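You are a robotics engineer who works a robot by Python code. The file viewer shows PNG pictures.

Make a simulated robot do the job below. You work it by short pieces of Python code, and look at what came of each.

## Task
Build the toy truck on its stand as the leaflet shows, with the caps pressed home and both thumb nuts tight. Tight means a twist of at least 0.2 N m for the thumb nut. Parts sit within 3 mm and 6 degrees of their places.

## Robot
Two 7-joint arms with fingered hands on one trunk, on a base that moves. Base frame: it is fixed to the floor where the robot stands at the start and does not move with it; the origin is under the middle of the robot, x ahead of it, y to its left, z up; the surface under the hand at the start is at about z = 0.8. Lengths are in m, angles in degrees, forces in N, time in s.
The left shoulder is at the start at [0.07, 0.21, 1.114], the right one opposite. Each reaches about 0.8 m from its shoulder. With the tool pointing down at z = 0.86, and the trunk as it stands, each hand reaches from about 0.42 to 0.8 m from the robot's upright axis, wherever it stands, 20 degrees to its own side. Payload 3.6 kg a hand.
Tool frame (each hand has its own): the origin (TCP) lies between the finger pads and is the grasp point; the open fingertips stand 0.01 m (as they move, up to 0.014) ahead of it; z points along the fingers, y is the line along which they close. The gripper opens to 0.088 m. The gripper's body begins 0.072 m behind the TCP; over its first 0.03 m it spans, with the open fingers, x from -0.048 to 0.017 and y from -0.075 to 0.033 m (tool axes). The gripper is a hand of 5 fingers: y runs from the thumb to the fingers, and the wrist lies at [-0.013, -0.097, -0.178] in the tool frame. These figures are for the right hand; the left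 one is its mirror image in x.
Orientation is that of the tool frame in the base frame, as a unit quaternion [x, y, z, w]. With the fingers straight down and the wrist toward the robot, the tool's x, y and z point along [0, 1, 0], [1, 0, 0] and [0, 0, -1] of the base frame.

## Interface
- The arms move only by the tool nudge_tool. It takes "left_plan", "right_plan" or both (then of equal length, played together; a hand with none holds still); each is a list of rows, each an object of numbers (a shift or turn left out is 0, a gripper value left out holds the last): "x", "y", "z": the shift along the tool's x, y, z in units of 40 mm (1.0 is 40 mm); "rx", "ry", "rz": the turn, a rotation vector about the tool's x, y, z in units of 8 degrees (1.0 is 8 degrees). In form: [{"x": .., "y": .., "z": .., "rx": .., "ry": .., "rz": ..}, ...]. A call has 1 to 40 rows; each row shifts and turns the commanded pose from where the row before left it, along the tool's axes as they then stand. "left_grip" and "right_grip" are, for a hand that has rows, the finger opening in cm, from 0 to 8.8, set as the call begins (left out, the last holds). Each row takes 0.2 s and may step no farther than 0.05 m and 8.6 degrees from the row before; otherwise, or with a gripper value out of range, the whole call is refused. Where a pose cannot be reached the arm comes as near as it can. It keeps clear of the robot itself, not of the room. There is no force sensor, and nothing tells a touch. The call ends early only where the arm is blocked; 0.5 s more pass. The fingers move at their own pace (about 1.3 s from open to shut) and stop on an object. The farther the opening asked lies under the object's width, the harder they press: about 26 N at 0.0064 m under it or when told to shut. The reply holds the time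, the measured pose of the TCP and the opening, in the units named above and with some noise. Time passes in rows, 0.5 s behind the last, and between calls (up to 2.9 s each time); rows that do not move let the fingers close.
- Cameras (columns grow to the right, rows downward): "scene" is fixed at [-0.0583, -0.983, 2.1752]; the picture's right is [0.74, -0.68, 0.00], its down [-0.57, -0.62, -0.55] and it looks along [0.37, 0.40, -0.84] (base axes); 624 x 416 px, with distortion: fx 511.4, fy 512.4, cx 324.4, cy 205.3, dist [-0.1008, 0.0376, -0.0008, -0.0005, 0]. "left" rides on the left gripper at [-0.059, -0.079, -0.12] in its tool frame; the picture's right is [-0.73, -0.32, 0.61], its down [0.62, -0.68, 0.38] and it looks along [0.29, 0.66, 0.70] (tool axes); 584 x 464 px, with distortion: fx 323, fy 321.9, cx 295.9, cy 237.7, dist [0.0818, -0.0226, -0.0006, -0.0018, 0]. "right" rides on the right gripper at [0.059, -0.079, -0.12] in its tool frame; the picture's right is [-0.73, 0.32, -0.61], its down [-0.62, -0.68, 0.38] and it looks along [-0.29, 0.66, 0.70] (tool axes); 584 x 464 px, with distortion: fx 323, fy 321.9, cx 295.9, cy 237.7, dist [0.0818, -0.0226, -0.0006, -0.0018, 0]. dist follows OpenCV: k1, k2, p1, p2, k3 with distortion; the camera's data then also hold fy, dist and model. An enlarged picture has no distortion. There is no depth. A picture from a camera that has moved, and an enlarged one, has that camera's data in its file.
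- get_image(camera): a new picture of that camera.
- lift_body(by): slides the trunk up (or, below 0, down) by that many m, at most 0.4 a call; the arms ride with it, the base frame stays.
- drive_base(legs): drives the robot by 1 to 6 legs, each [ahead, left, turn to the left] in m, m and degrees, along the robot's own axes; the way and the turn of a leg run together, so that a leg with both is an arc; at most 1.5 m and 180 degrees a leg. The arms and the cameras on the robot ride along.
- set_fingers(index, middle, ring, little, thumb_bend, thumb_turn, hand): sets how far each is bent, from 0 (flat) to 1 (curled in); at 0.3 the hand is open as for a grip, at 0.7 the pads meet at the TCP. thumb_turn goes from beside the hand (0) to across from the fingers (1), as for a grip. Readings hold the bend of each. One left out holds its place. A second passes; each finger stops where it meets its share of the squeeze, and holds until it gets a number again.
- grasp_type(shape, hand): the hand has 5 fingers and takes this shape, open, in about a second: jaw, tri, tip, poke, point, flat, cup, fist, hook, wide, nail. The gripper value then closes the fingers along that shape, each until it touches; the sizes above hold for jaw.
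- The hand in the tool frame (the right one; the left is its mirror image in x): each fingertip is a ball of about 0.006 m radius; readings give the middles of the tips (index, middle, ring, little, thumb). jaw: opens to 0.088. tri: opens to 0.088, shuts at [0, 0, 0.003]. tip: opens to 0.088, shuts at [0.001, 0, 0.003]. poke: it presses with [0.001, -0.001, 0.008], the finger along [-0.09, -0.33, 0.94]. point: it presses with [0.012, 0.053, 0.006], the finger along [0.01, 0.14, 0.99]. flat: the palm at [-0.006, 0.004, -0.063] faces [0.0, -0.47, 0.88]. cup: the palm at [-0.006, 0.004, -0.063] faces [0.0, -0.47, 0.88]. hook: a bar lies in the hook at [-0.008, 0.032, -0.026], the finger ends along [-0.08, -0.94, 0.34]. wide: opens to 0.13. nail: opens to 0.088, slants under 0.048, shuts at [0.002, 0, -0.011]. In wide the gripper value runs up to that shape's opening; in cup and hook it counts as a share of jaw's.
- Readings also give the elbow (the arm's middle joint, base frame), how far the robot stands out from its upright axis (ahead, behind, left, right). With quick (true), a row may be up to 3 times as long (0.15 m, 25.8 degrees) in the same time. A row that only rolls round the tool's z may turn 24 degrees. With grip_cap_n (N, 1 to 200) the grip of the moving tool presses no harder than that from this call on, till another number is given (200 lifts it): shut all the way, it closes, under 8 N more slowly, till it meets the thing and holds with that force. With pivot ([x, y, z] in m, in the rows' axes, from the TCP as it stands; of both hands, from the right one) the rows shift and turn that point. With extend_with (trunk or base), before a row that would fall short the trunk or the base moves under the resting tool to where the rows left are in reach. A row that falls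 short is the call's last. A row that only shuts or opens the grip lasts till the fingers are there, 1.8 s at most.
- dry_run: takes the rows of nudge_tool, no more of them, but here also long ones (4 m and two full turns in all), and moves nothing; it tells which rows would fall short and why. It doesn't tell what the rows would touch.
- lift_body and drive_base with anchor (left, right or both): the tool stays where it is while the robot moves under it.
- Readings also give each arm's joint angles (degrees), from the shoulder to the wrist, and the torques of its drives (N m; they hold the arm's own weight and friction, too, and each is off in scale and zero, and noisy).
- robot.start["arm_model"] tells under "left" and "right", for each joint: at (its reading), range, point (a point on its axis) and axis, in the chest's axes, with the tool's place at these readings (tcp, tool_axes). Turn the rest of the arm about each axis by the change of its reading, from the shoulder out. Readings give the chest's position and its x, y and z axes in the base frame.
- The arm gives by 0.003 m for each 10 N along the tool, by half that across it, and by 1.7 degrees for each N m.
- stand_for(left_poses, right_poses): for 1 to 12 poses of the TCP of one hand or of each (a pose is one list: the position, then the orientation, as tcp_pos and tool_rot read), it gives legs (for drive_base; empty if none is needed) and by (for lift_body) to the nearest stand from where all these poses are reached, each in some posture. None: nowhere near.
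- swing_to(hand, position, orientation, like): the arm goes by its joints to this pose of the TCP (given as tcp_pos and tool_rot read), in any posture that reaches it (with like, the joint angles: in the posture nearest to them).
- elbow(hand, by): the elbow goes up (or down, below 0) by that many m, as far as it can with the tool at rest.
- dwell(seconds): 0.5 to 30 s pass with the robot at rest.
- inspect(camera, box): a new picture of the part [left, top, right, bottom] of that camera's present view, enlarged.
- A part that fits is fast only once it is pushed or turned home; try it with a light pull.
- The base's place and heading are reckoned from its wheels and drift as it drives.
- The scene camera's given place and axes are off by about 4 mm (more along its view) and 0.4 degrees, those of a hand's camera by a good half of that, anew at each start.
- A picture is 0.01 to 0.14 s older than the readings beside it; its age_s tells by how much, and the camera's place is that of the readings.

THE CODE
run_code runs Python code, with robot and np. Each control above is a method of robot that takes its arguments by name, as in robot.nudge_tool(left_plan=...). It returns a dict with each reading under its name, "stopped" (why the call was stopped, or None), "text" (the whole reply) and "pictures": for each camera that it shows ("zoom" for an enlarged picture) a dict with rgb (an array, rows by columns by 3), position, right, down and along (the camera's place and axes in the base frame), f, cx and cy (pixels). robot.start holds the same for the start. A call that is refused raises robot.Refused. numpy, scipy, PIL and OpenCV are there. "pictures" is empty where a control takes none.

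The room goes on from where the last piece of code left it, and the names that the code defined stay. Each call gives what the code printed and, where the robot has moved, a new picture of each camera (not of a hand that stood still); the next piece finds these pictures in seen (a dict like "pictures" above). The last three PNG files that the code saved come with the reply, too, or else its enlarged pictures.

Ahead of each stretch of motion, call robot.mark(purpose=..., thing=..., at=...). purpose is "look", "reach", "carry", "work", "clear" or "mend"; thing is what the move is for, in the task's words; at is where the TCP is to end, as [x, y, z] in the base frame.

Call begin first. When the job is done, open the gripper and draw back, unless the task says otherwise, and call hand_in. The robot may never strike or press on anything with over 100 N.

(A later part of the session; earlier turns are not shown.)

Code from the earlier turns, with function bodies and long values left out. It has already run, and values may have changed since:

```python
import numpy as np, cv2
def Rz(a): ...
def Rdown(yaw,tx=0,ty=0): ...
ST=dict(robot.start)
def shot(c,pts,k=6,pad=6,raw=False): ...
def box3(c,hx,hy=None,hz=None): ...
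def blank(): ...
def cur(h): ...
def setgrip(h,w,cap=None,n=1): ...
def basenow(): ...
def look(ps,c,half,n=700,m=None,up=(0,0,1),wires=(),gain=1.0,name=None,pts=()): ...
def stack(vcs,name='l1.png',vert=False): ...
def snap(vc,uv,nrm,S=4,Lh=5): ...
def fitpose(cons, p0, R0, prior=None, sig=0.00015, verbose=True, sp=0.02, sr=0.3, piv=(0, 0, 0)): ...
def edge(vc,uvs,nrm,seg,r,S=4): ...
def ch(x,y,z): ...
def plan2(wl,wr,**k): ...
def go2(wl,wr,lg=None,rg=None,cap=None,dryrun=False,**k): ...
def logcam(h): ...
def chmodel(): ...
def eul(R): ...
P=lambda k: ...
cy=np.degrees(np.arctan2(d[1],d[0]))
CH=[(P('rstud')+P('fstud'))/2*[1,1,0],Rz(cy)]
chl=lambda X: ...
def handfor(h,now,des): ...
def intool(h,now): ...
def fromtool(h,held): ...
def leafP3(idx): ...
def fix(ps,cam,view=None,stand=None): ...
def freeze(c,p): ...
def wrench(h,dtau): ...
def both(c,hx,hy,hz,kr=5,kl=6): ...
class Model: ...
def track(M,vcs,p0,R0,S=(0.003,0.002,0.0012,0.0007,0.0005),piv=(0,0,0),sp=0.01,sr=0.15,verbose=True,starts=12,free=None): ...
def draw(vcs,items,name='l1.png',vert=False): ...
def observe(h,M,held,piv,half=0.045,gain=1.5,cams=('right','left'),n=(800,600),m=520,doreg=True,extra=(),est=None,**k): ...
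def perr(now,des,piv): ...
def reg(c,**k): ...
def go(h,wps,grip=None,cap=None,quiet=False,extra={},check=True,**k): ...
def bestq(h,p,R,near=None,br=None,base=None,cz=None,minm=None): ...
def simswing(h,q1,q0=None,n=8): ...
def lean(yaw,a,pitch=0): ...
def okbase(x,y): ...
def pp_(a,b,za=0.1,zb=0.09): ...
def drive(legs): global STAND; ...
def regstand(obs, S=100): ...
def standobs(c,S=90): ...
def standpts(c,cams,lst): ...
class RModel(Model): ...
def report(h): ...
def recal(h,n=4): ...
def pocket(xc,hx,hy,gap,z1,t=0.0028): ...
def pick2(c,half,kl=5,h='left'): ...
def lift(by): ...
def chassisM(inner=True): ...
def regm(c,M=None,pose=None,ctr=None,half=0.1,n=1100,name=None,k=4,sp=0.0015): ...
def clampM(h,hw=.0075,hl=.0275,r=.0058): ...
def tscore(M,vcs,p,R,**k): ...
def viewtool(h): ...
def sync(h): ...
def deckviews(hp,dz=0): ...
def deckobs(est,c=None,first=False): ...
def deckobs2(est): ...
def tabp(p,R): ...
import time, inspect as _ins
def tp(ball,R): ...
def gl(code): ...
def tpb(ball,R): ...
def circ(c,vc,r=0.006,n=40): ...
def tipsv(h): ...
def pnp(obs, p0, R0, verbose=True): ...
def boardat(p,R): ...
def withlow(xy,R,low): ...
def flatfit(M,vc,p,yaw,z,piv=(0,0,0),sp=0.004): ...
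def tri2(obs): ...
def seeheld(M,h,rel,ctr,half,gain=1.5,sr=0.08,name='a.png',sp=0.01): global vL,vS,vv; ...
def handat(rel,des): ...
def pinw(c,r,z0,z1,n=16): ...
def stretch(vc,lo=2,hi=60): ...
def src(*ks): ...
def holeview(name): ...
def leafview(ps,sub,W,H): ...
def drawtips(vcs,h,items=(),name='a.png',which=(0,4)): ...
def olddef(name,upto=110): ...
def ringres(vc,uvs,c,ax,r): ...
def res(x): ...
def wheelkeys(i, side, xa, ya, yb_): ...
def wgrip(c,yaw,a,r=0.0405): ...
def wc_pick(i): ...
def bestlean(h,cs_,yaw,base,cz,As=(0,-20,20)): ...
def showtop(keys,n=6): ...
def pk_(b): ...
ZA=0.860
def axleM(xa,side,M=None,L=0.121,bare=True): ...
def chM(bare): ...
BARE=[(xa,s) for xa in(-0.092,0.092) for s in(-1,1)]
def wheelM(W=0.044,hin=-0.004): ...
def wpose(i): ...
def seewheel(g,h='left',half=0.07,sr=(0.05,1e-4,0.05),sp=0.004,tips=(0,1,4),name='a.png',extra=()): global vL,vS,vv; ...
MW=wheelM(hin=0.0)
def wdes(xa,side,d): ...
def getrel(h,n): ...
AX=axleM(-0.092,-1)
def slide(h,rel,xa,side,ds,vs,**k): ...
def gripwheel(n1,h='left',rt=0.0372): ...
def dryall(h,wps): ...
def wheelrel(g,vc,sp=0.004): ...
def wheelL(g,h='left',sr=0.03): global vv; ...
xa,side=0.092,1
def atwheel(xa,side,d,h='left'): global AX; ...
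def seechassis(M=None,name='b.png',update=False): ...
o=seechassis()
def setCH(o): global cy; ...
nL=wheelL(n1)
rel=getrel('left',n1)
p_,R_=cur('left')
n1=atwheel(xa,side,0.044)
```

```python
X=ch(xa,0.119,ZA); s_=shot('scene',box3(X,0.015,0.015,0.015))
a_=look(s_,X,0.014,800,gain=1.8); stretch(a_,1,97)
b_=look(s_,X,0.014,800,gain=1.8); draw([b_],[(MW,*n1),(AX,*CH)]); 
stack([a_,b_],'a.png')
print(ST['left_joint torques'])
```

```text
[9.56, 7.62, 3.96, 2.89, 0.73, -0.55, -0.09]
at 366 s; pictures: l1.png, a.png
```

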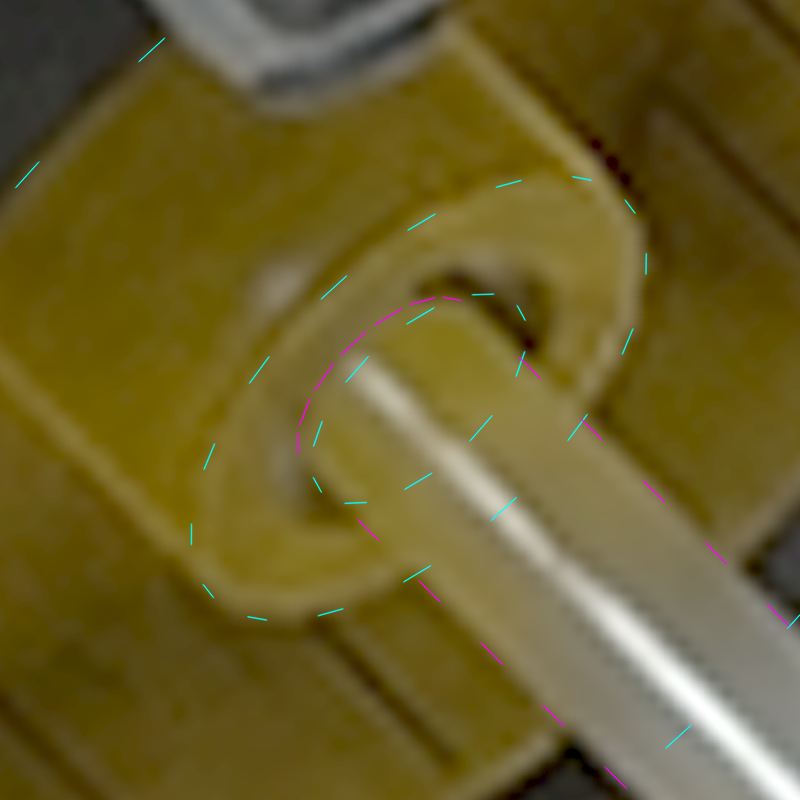

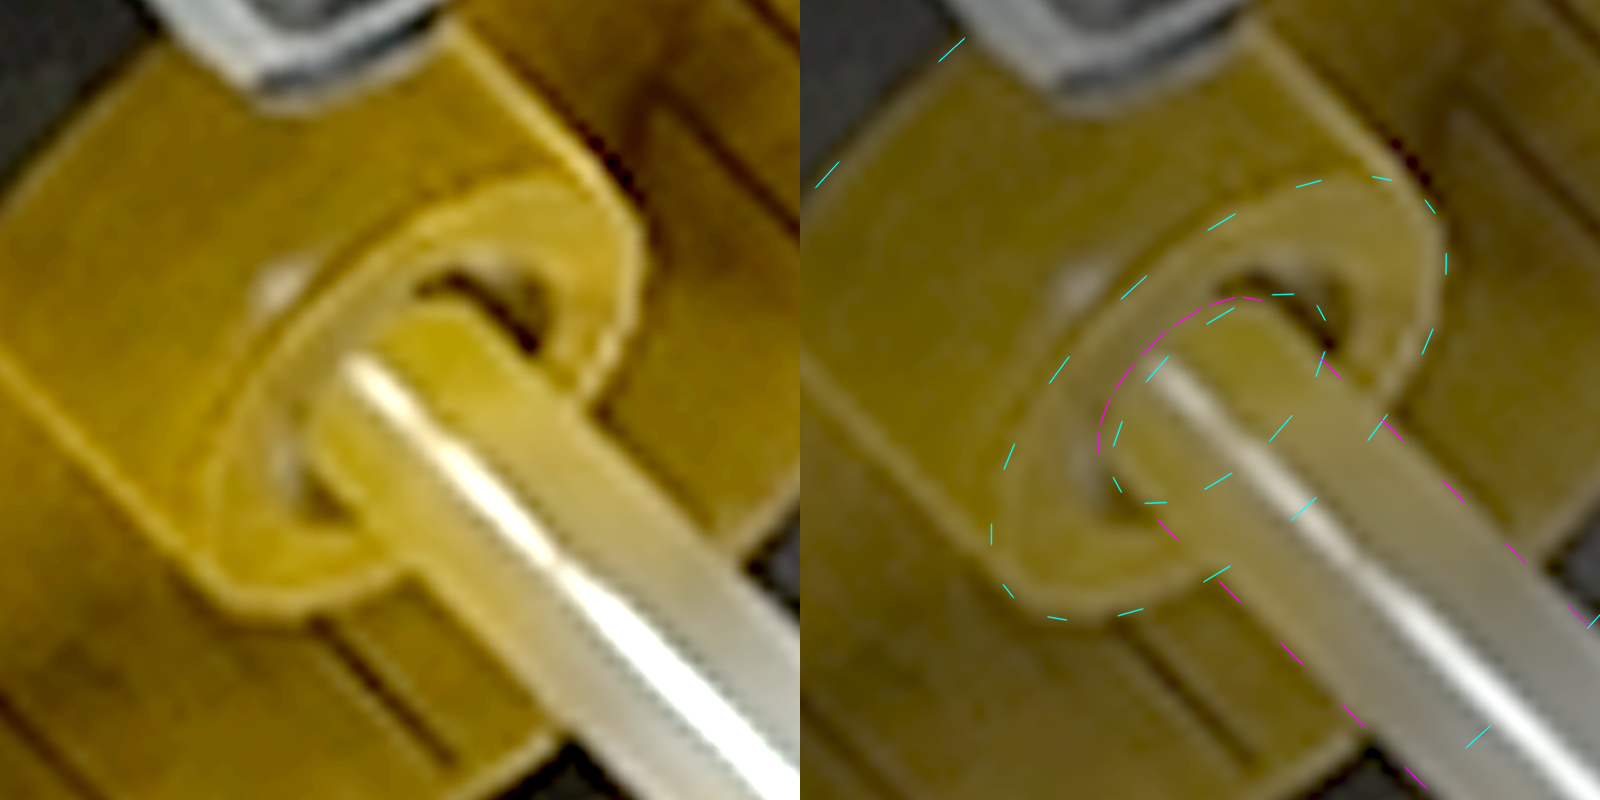

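```python
p_,R_=cur('left'); Rc_=Rz(cy)
go('left',[(p_+Rc_@np.array([-0.0016,0,0.0008]),R_,0.002),(p_+Rc_@np.array([-0.0016,-0.0005,-0.0008]),R_,0.002),(p_+Rc_@np.array([-0.0009,-0.001,0.0]),R_,0.002)],win=1.0)
n1=atwheel(xa,side,0.043)
```

```text
left t 367.2 at [ 0.5745 -0.1254  0.9015] err mm [1.3 2.7 0.8] deg [ 0.25 -0.12  0.15] grip 0.0357 q [15.0, 63.0, -35.0, 83.6, -78.9, 49.8, 112.7] cz 1.3279
_tmp 21 leaflet points
reg left [ 0.56  0.3  -0.57 -0.01  0.04  0.02] cost 2.5
regm left moved [-0.01 -0.45 -0.22] [0.05 0.06 0.03]
track dp [0.1 2.  0.8] +- [0.1 0.1 0.2] drot [ 0.7  0.  -0.1] +- [0.3 0.  0.2] score [0.6  0.44]
pose [ 0.574  -0.1025  0.8606] [  -0.68    0.01 -179.19] tips [[7.1, 45.5, 38.1], [-6.8, 45.3, 38.4], [-0.4, -3.9, 37.4]]
off target mm [0.4 4.2 0.1] deg [ 0.7  0.  -0.1]
at 367 s; pictures: scene, a.png
```

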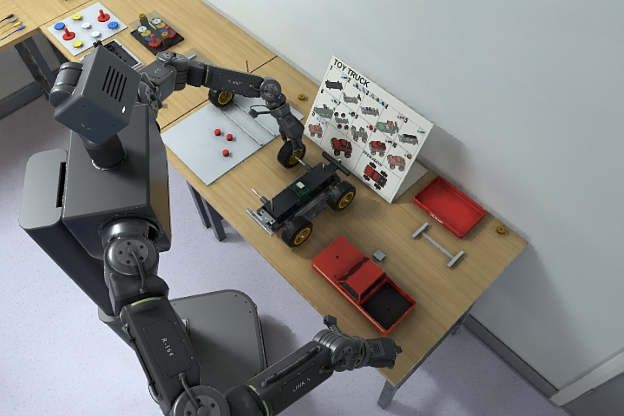

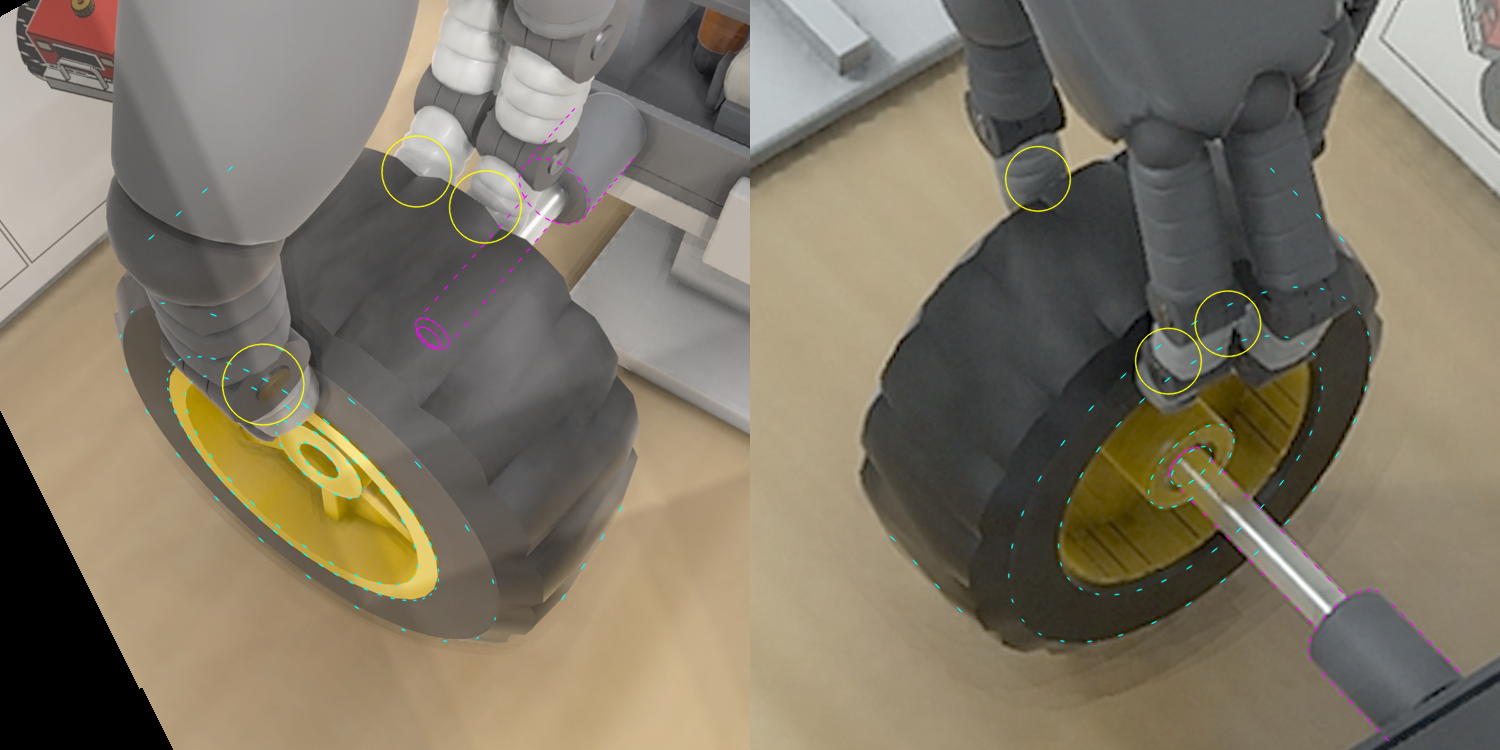

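```python
p_,R_=cur('left')
go('left',[(p_+Rc_@np.array([0.0002,0.0062,0.0013]),R_,0.004)])
n1=atwheel(xa,side,0.050)
```

```text
left t 368.6 at [ 0.575  -0.1209  0.9024] err mm [1.7 1.  0.4] deg [ 0.02 -0.    0.14] grip 0.0355 q [14.1, 63.8, -34.4, 83.8, -77.6, 49.6, 111.7] cz 1.3286
_tmp 25 leaflet points
reg left [ 0.12 -0.25  0.27 -0.    0.06  0.02] cost 2.0
regm left moved [-0.   -0.42 -0.08] [0.06 0.07 0.03]
track dp [ 0.3 -0.2  0.4] +- [0.1 0.1 0.2] drot [ 0. -0. -0.] +- [0.3 0.  0.2] score [0.6  0.42]
pose [ 0.5737 -0.1     0.8609] [  -0.02    0.   -179.17] tips [[6.8, 45.4, 38.3], [-8.4, 45.5, 38.4], [0.3, -4.9, 37.1]]
off target mm [ 0.2 -0.4  0.8] deg [ 0. -0. -0.]
at 369 s; pictures: scene, left, a.png
```

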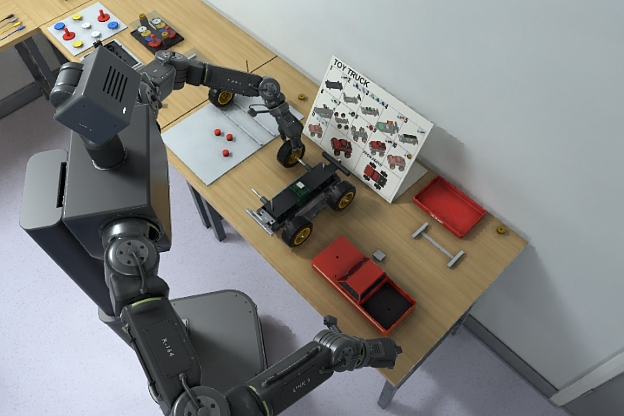

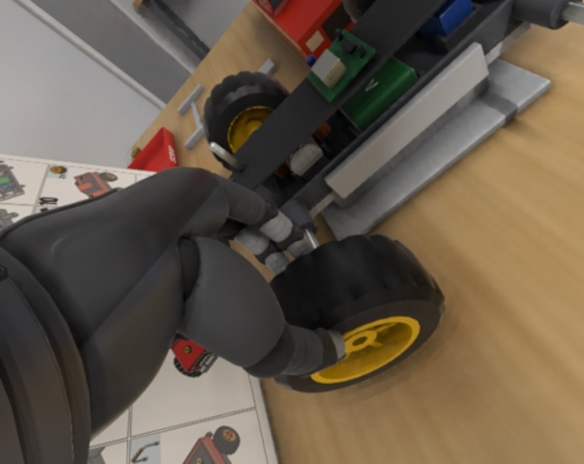

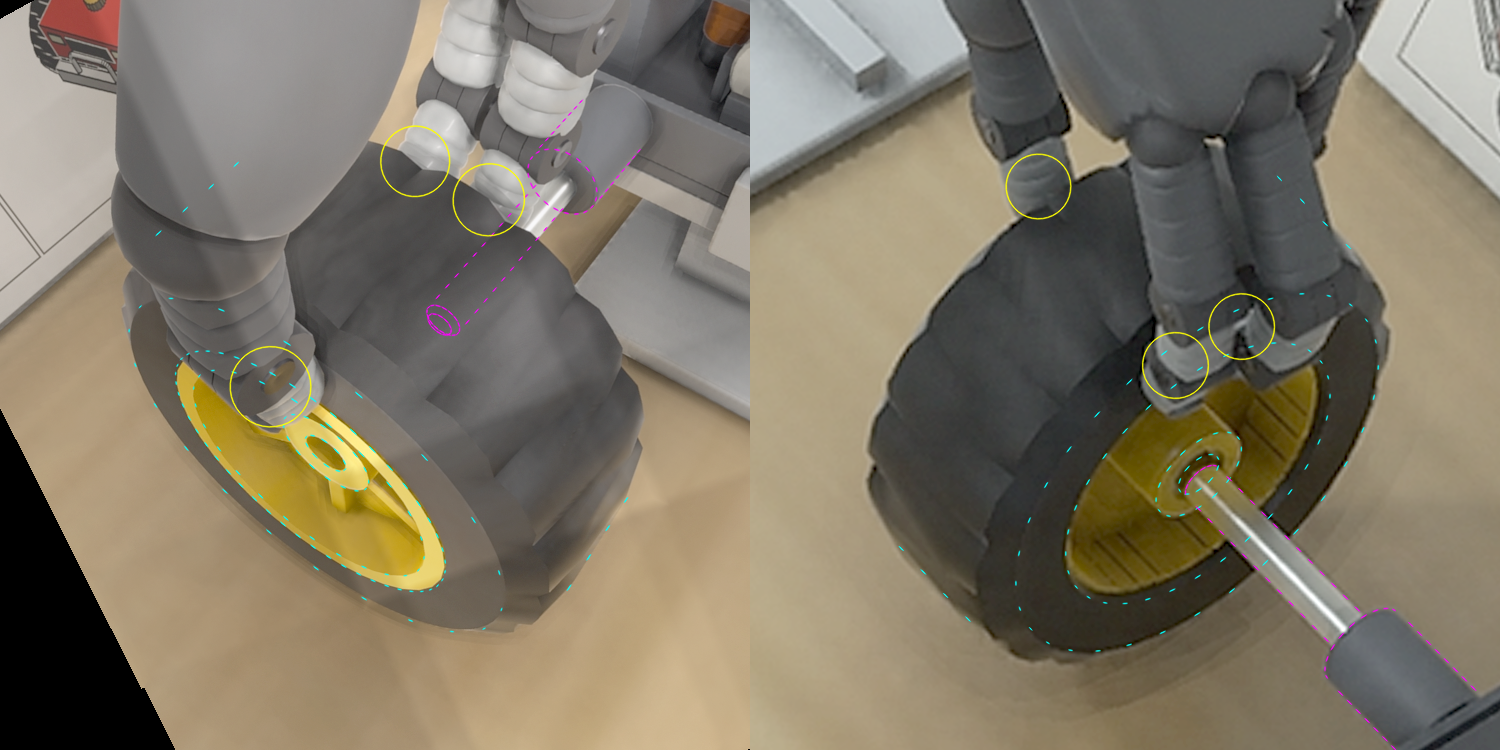

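```python
p_,R_=cur('left')
go('left',[(p_+Rc_@np.array([-0.0002,0.0,0.0009]),R_,0.002),(p_+Rc_@np.array([-0.0002,-0.0062,0.0009]),R_,0.003)])
n1=atwheel(xa,side,0.044)
```

```text
left t 369.9 at [ 0.5732 -0.1256  0.9024] err mm [ 0.   2.5 -0.5] deg [ 0.14 -0.12  0.03] grip 0.0355 q [14.9, 63.3, -35.0, 84.1, -78.7, 49.6, 113.0] cz 1.3286
_tmp 20 leaflet points
reg left [ 1.1  -0.49 -0.81  0.05  0.04  0.06] cost 5.5
regm left moved [ 0.09 -0.47 -0.55] [0.05 0.04 0.03]
track dp [-0.2 -0.4  0.6] +- [0.1 0.1 0.2] drot [ 0.2 -0.   0.3] +- [0.2 0.  0.2] score [0.61 0.43]
pose [ 0.573  -0.1066  0.8616] [  -0.2     0.   -178.85] tips [[6.8, 46.4, 37.8], [-8.7, 45.2, 38.3], [-0.7, -3.8, 37.1]]
off target mm [-0.4 -0.9  1.5] deg [ 0.2 -0.   0.3]
at 370 s; pictures: scene, left, a.png
```

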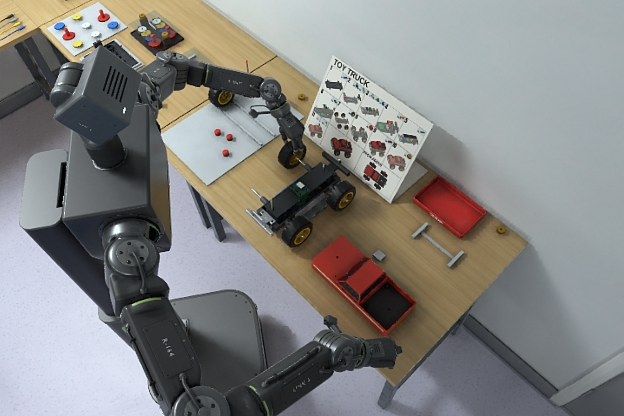

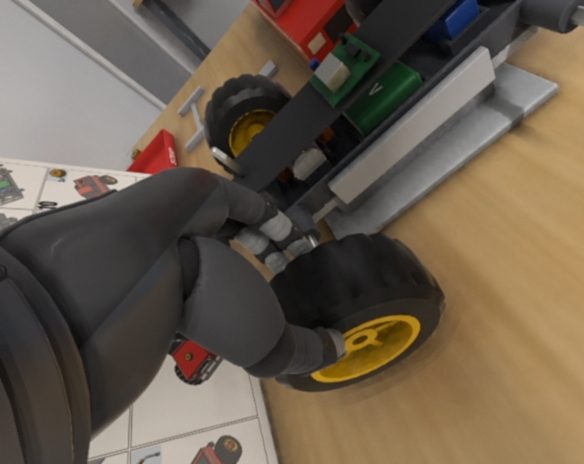

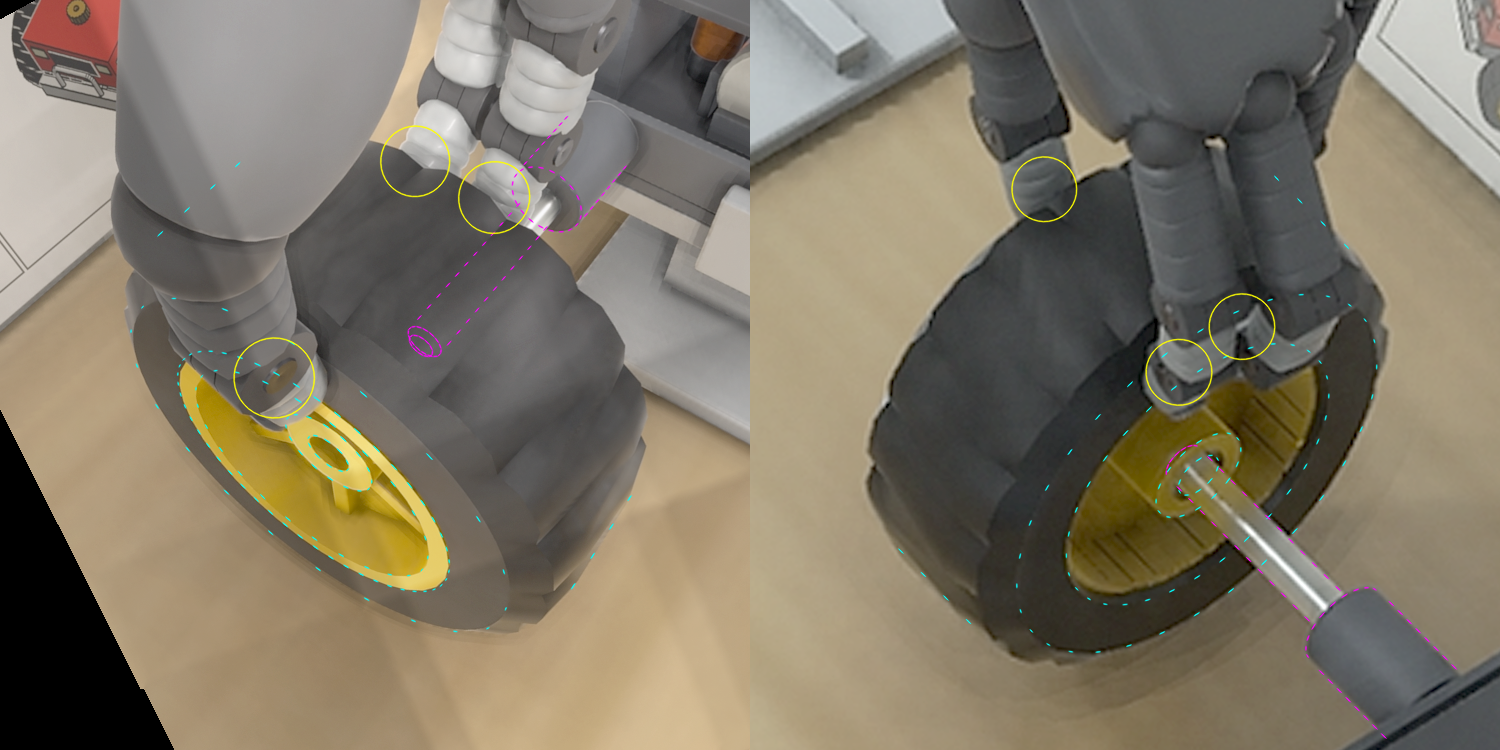

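```python
p_,R_=cur('left')
go('left',[(p_+Rc_@np.array([0,-0.037,0]),R_,0.01),(p_+Rc_@np.array([0,-0.0447,0]),R_,0.004)])
n1=atwheel(xa,side,0.0)
```

```text
left t 371.7 at [ 0.574  -0.1722  0.903 ] err mm [0.1 0.6 0.1] deg [ 0.14 -0.12  0.03] grip 0.0355 q [20.6, 58.5, -38.5, 84.4, -85.8, 50.1, 120.3] cz 1.3287
_tmp 21 leaflet points
reg left [ 0.97 -0.64 -0.12  0.04  0.04 -0.01] cost 3.4
regm left moved [-0.14 -0.19 -0.55] [0.04 0.02 0.04]
track dp [0.1 0.2 0.2] +- [0.1 0.1 0.3] drot [ 0.3 -0.   0.1] +- [0.3 0.  0.3] score [0.57 0.36]
pose [ 0.574  -0.1502  0.8615] [  -0.26    0.   -179.01] tips [[7.4, 45.5, 38.9], [-8.5, 45.8, 38.7], [0.3, -4.5, 38.4]]
off target mm [-0.1 -0.6  1.3] deg [ 0.3 -0.   0.1]
at 372 s; pictures: scene, left, a.png
```

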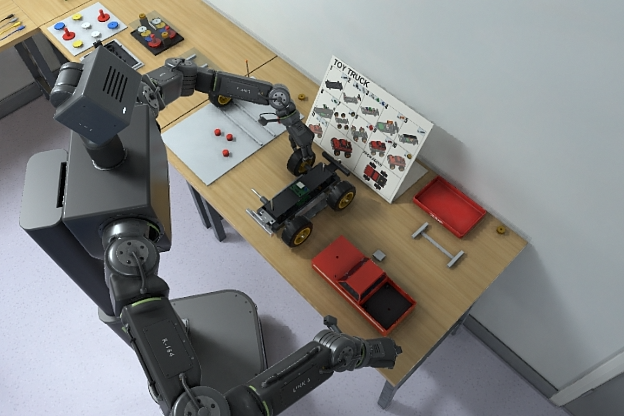

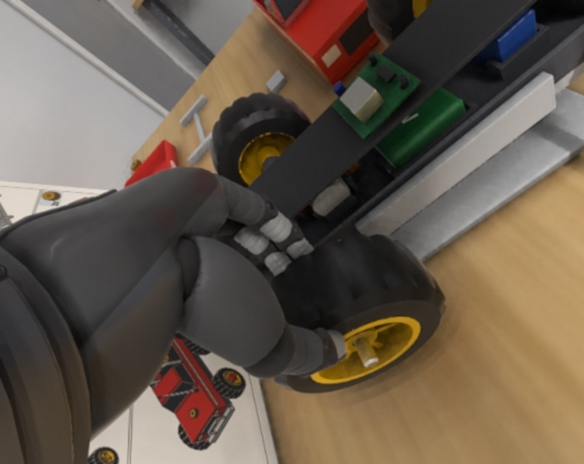

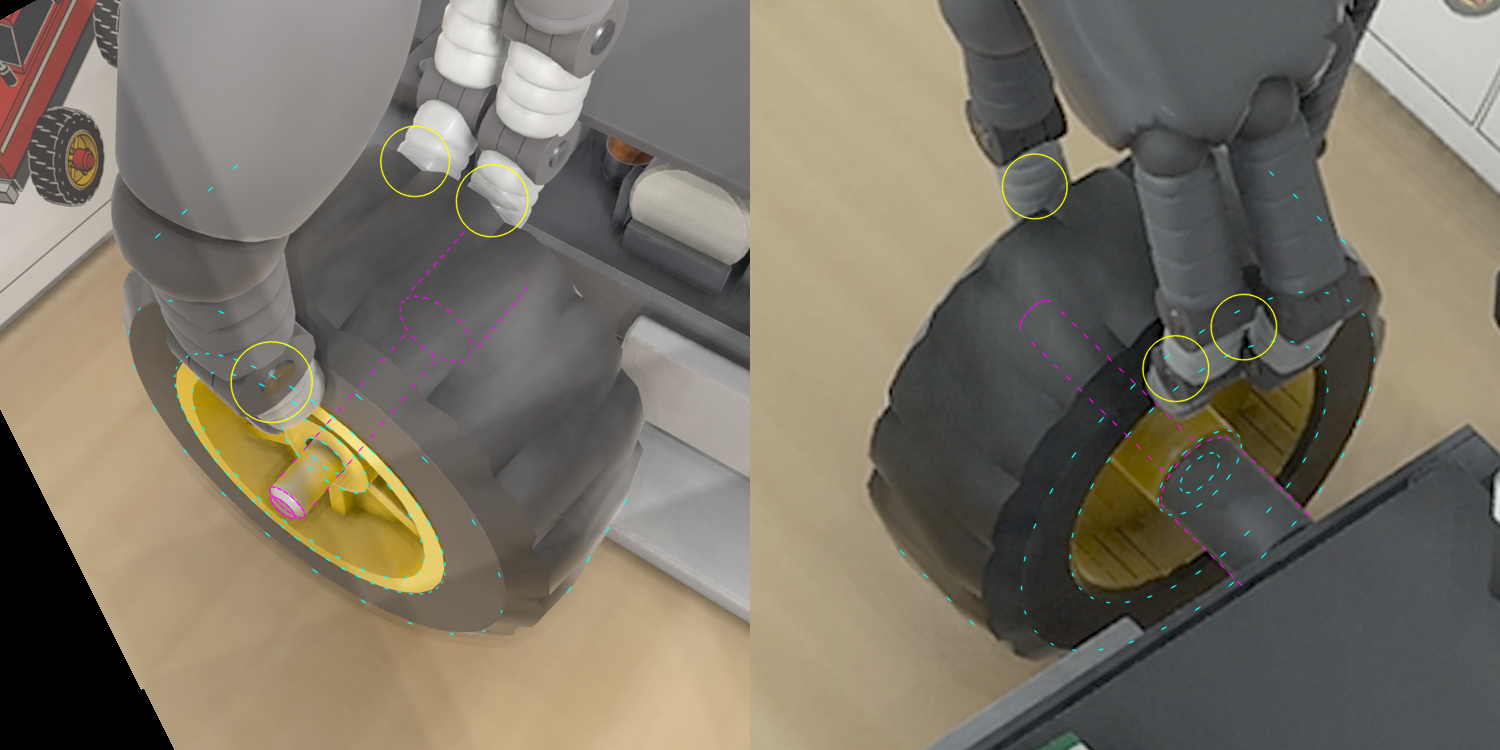

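```python
p_,R_=cur('left'); i=3; Rg=Rdown(91); pg=wc_pick(i)+[0.0,0.0,0.038]
wgo=[(p_+[0,0,0.03],R_,0.018),(np.array([0.568,-0.08,0.95]),Rdown(-78),0.04),(np.array([0.565,0.04,0.95]),Rdown(-35),0.048),(np.array([0.568,0.15,0.95]),Rdown(25),0.048),(pg+[0,-0.01,0.045],Rg,0.04),(pg+[0,0,0.028],Rg,0.02),(pg,Rg,0.012)]
pre=ch(-0.092,0.15,0.9)
wback=[(pg+[0,-0.012,0.022],Rg,0.014),(np.array([0.555,0.19,0.935]),Rdown(40),0.04),(np.array([0.50,0.08,0.94]),Rdown(-40),0.04),(pre+[0.01,0.05,0.015],Rdown(-89),0.04),(pre,Rdown(-89),0.02),(ch(-0.092,0.094,0.9),Rdown(-89),0.02)]
dryall('left',wgo); dryall('left',wgo+wback)
blank()
```

```text
31 rows: every row is in reach | left fingertips at the last pose, as now bent (base frame): [[0.581, 0.293, 0.891], [0.566, 0.292, 0.891], [0.553, 0.264, 0.949], [0.543, 0.264, 0.953], [0.575, 0.242, 0.891]]
61 rows: left hand would fall short: row 32, 33, 38, 39, 40 (row 32: joint 7 at its end (1 is at the shoulder); short by 0.016 m and 8.0 degrees; another posture of the arm reaches the last pose; with extend_with the robot looks for a place from which the rows are in reach) | left fingertips at the last pose, as now bent (base frame): [[0.384, -0.194, 0.897], [0.399, -0.194, 0.897], [0.411, -0.166, 0.955], [
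at 372 s; pictures: scene, l1.png
```

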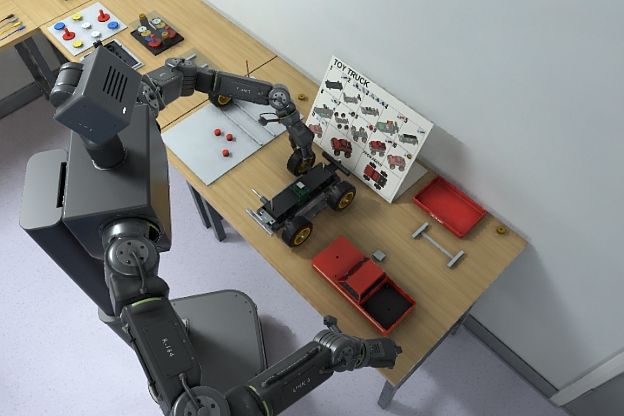

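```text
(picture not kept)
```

```python
robot.mark(purpose='clear',thing='wheel',at=[float(v) for v in p_+[0,0,0.03]])
setgrip('left',0.058)
robot.mark(purpose='reach',thing='wheel',at=[float(v) for v in pg])
go('left',wgo)
BARE.remove((0.092,1)); MC3=chM(BARE)
g=wpose(3); nL=wheelL((g[0]+[0.001,0.003,0],g[1]),sr=0.004)
```

```text
left t 373.4 at [ 0.5753 -0.173   0.904 ] err mm [ 1.4 -0.2  1.1] deg [ 0.02 -0.12  0.15] grip 0.06 q [20.7, 58.4, -38.5, 84.4, -85.7, 50.1, 120.3] cz 1.3287
  tips [[-0.0065, 0.0343, 0.0028], [0.0074, 0.0353, 0.0036], [0.0219, -0.0062, -0.0479], [0.0311, -0.0063, -0.0538], [-0.001, -0.036, 0.0029]] bend [0.44, 0.44, 0.96, 0.98, 0.42, 0.99]
left t 380.2 at [0.5742 0.2671 0.8939] err mm [1.1 2.1 0.4] deg [0.11 0.   0.01] grip 0.0595 q [-17.0, 75.4, -15.5, 69.5, 47.8, -69.0, 121.5] cz 1.3309
track dp [ 0.2 -0.4 -0.8] +- [0.4 0.4 1.1] drot [ 0.1  0.  -0.1] +- [0.3 0.  0.3] score [0.57]
pose [0.5743 0.2456 0.8547] [ 0.09 -0.    0.89] [[6.9, 54.2, 35.9], [-7.0, 55.1, 35.1], [1.5, -16.1, 35.9]]
at 380 s; pictures: scene, left, a.png
```

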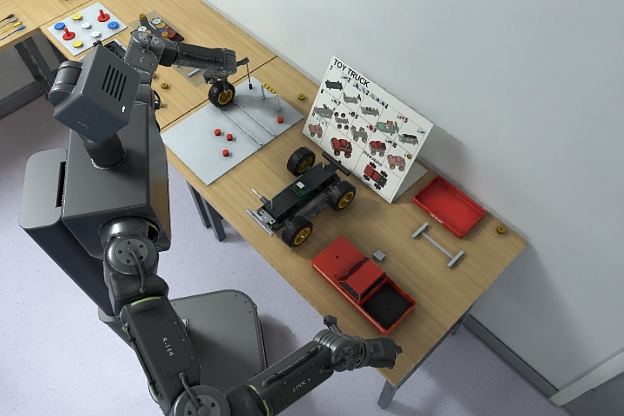

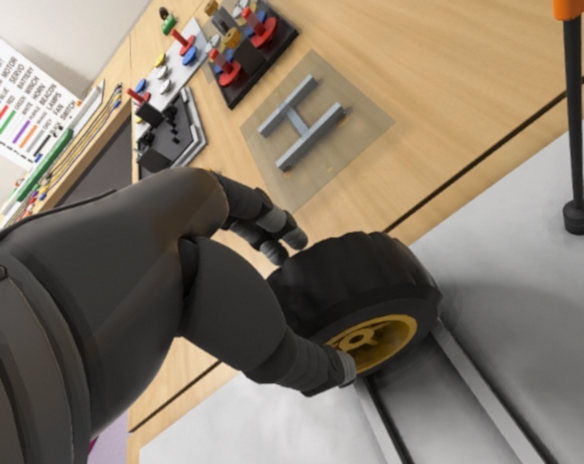

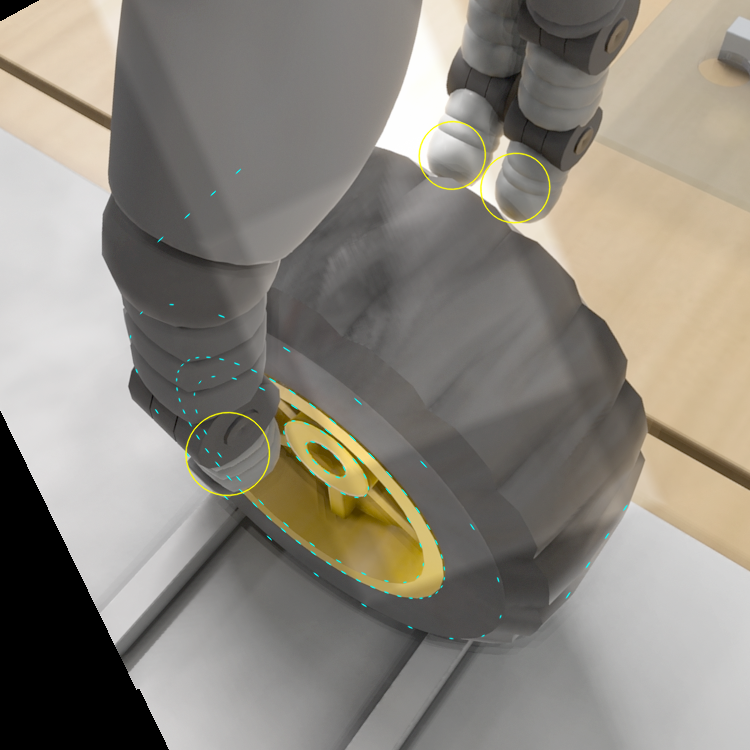

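```python
p_,R_=cur('left')
go('left',[(p_+[0,0.0007,0.0016],R_,0.004)],grip=0.033)
nL=wheelL(nL)
rel=getrel('left',nL); xa,side=-0.092,1
def wdes(xa,side,d):
    return ch(xa,side*(0.0715+0.044+d),ZA+0.0013),Rz(cy+(180 if side>0 else 0))
ph,Rh=handat(rel,wdes(xa,side,0.056)); print(ph)
base,cz=basenow()
up=cur('left')[0]+[0,-0.01,0.05]
q0=bestq('left',up,R_,near=ST['left_joint angles'],minm=0)
tg=ph+[0.005,0.04,0.04]
for br in range(4):
    try:
        q1=bestq('left',tg,Rh,br=br,near=q0,minm=20)
    except Exception as e: print(e)
for mid in ([(np.array([0.555,0.19,0.935]),Rdown(20),0.04),(np.array([0.52,0.12,0.94]),Rdown(-60),0.04),(np.array([0.47,0.03,0.94]),Rdown(-89),0.04)],
            [(np.array([0.53,0.2,0.95]),Rdown(60),0.04),(np.array([0.47,0.12,0.95]),Rdown(10),0.04),(np.array([0.43,0.02,0.94]),Rdown(-50),0.04)],
            [(np.array([0.555,0.19,0.935]),lean(40,10),0.04),(np.array([0.52,0.12,0.94]),lean(-20,20),0.04),(np.array([0.47,0.03,0.94]),lean(-70,10),0.04)],
            [(np.array([0.555,0.19,0.935]),lean(40,-10),0.04),(np.array([0.52,0.12,0.94]),lean(-20,-20),0.04),(np.array([0.47,0.03,0.94]),lean(-70,-20),0.04)]):
    dryall('left',[(cur('left')[0]+[0,-0.012,0.022],R_,0.014)]+mid+[(ph+[0.005,0.04,0.012],Rh,0.04),(ph,Rh,0.02),(ph+[0,-0.056,0],Rh,0.02)])
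```

```text
left t 382.1 at [0.5742 0.2665 0.8963] err mm [1.1 0.8 1.2] deg [0.11 0.   0.01] grip 0.036 q [-17.5, 75.8, -15.2, 69.9, 48.2, -69.0, 121.8] cz 1.3309
track dp [ 0.2 -1.4  2.3] +- [0.4 0.4 1.1] drot [-0.1  0.  -0.8] +- [0.3 0.  0.3] score [0.58]
pose [0.5741 0.2442 0.857 ] [ 0.02 -0.    0.05] [[5.7, 44.5, 35.3], [-8.4, 44.5, 35.4], [0.2, -6.3, 36.8]]
[ 0.3903 -0.1178  0.9   ]
posture [-44.  75.  19.  80.  47. -78. 119.] margin 3 branch 3
posture [-24. 104. -38. 126.  21.   4.  30.] margin 18 branch 0
posture [-49. 119. -25. 126. -95. -20. 154.] margin 17 branch 1
posture [ -48.   44.   25.  126. -102.   61.  123.] margin 18 branch 2
posture [-48.  44.  25. 126.  78. -61. -57.] margin 18 branch 3
35 rows: every row is in reach | left fingertips at the last pose, as now bent (base frame): [[0.384, -0.193, 0.896], [0.398, -0.192, 0.896], [0.411, -0.164, 0.952], [0.42, -0.163, 0.957], [0.39, -0.142, 0.896]]
32 rows: every row is in reach | left fingertips at the last pose, as now bent (base frame): [[0.383, -0.193, 0.896], [0.397, -0.192, 0.896], [0.41, -0.164, 0.952], [0.419, -0.163, 0.958], [0.389, -0.141, 0.897]]
33 rows: every row is in reach | left fingertips at the last pose, as now bent (base frame): [[0.383, -0.193, 0.896], [0.397, -0.192, 0.896], [0.41, -0.164, 0.952], [0.419, -0.163, 0.957], [0.389, -0.142, 0.896]]
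33 rows: every row is in reach | left fingertips at the last pose, as now bent (base frame): [[0.383, -0.193, 0.896], [0.397, -0.192, 0.896], [0.411, -0.164, 0.952], [0.42, -0.163, 0.957], [0.389, -0.142, 0.896]]
at 382 s; pictures: scene, left, a.png
```

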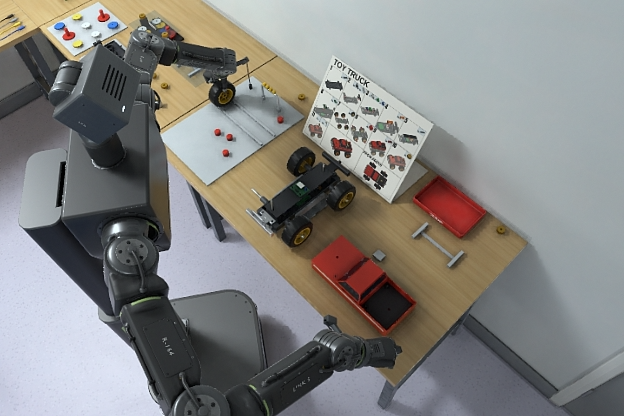

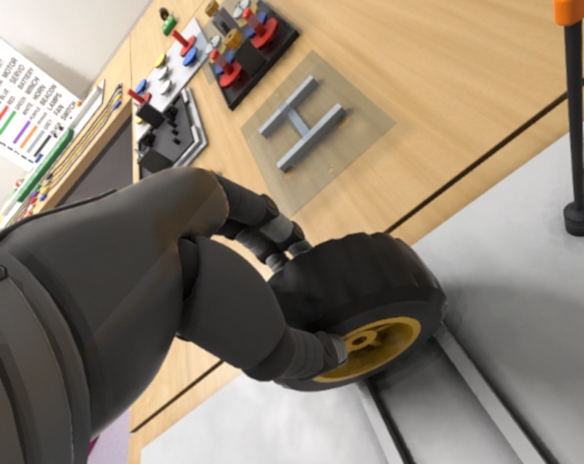

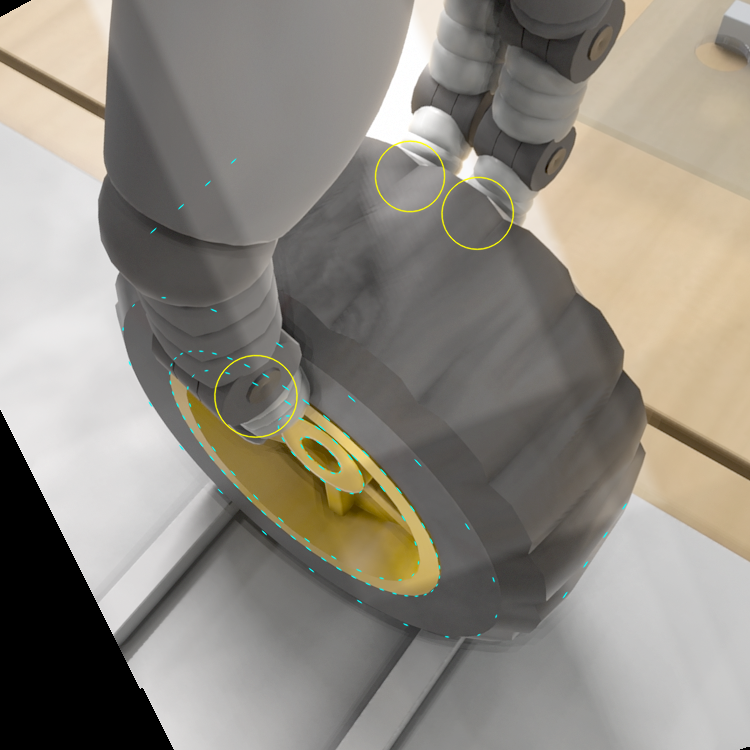

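```python
robot.mark(purpose='carry',thing='wheel',at=[float(v) for v in handat(rel,wdes(xa,side,0))[0]])
ph,Rh=handat(rel,wdes(xa,side,0.055))
go('left',[(cur('left')[0]+[0,-0.012,0.024],R_,0.014),(np.array([0.53,0.2,0.95]),Rdown(60),0.04),(np.array([0.47,0.12,0.95]),Rdown(10),0.04),(np.array([0.43,0.02,0.94]),Rdown(-50),0.04),(ph+[0.003,0.035,0.008],Rh,0.04),(ph+[0,0.01,0],Rh,0.015),(ph,Rh,0.006)])
n1=atwheel(xa,side,0.055)
```

```text
left t 388.6 at [ 0.3917 -0.1198  0.8992] err mm [ 1.3 -1.1 -0.8] deg [0.21 0.   0.35] grip 0.035 q [-7.6, 83.4, -45.5, 121.3, -112.2, 16.1, 155.3] cz 1.331
_tmp no match
regm left moved [ 0.18 -0.18 -0.39] [ 0.03 -0.01 -0.  ]
track dp [-0.1  2.2  1.8] +- [0.1 0.1 0.2] drot [0.4 0.  0.7] +- [0.3 0.  0.3] score [0.57 0.49]
pose [ 0.3893 -0.0961  0.8625] [  -0.35    0.01 -178.41] tips [[6.4, 46.8, 33.2], [-8.2, 46.7, 33.8], [-0.4, -3.2, 33.8]]
off target mm [0.4 1.3 0.9] deg [0.4 0.  0.7]
at 389 s; pictures: scene, left, a.png
```

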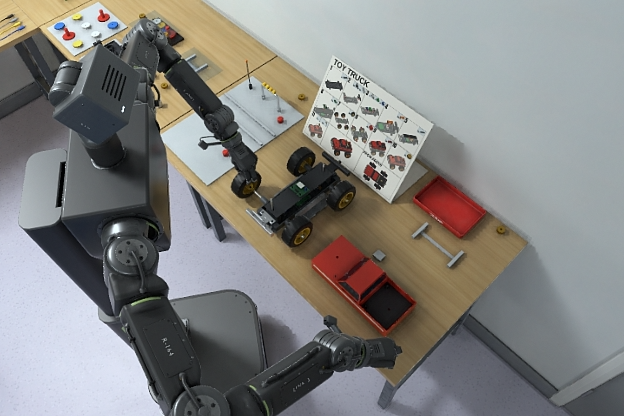

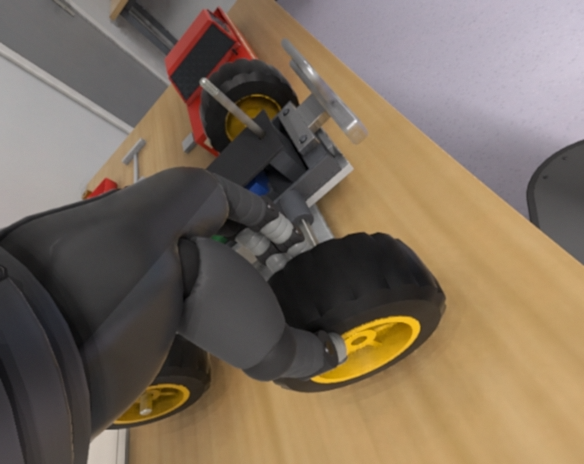

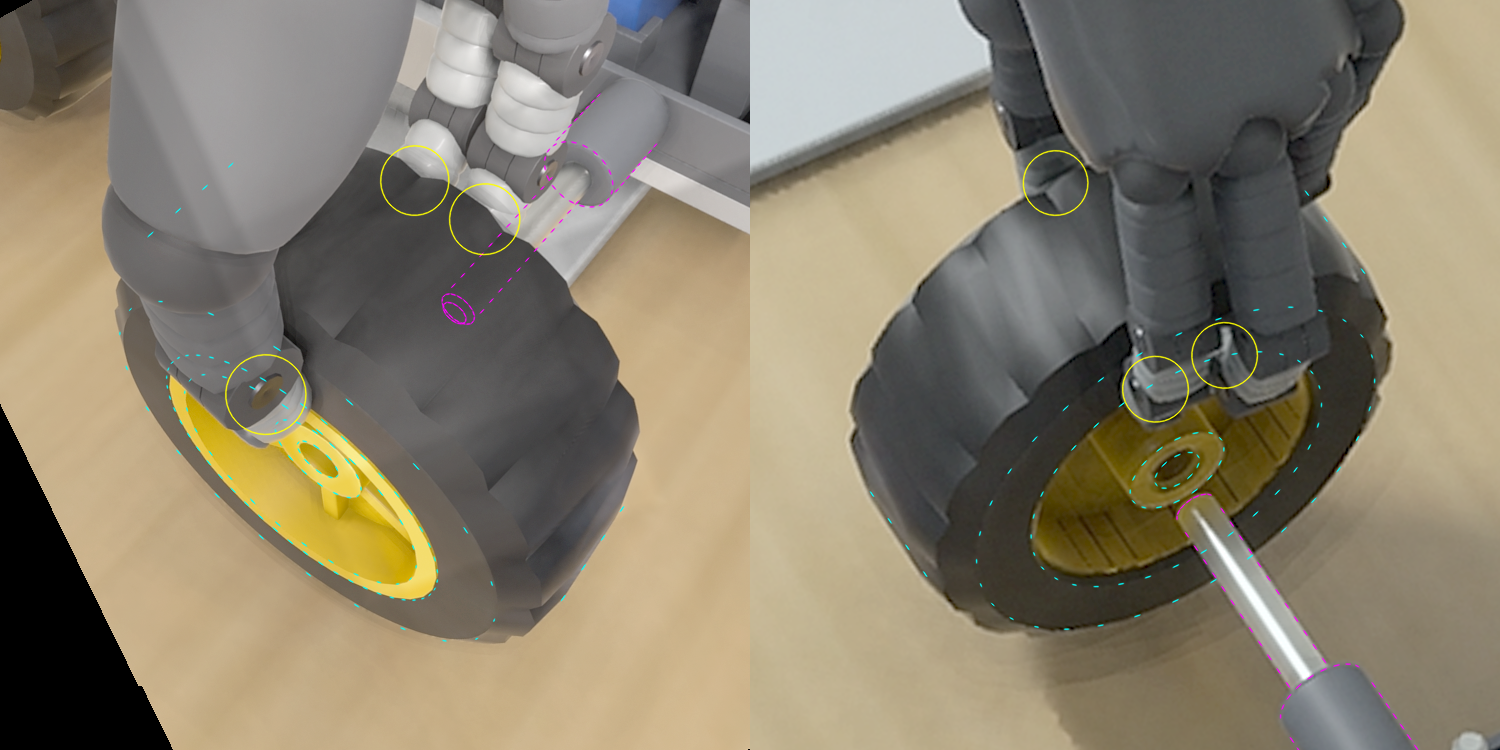

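```python
sync('left'); rel=getrel('left',n1); Rc_=Rz(cy)
def wdes(xa,side,d):
    return ch(xa-0.0003,side*(0.0715+0.044+d),ZA+0.0013),Rz(cy+(180 if side>0 else 0))
slide('left',rel,xa,side,[0.0502],[0.003])
n1=atwheel(xa,side,0.0502)
```

```text
sync left [ 0.3 -0.9 -0.7]
left t 389.7 at [ 0.3915 -0.1223  0.8992] err mm [1.3 3.3 1. ] deg [-0.01 -0.01  0.04] grip 0.035 q [-6.7, 82.6, -45.9, 120.9, -109.4, 16.5, 151.8] cz 1.331
_tmp no match
regm left moved [ 0.53 -0.15 -0.5 ] [0.02 0.01 0.02]
track dp [-0.4 -1.1 -0.3] +- [0.1 0.1 0.2] drot [-0.3  0.  -0.2] +- [0.3 0.  0.2] score [0.59 0.46]
pose [ 0.3897 -0.1006  0.8615] [   0.32   -0.   -179.35] tips [[5.9, 45.9, 33.3], [-8.7, 45.7, 33.9], [-0.7, -4.1, 34.2]]
off target mm [0.4 1.6 0.4] deg [-0.3  0.  -0.2]
at 390 s; pictures: scene, left, a.png
```

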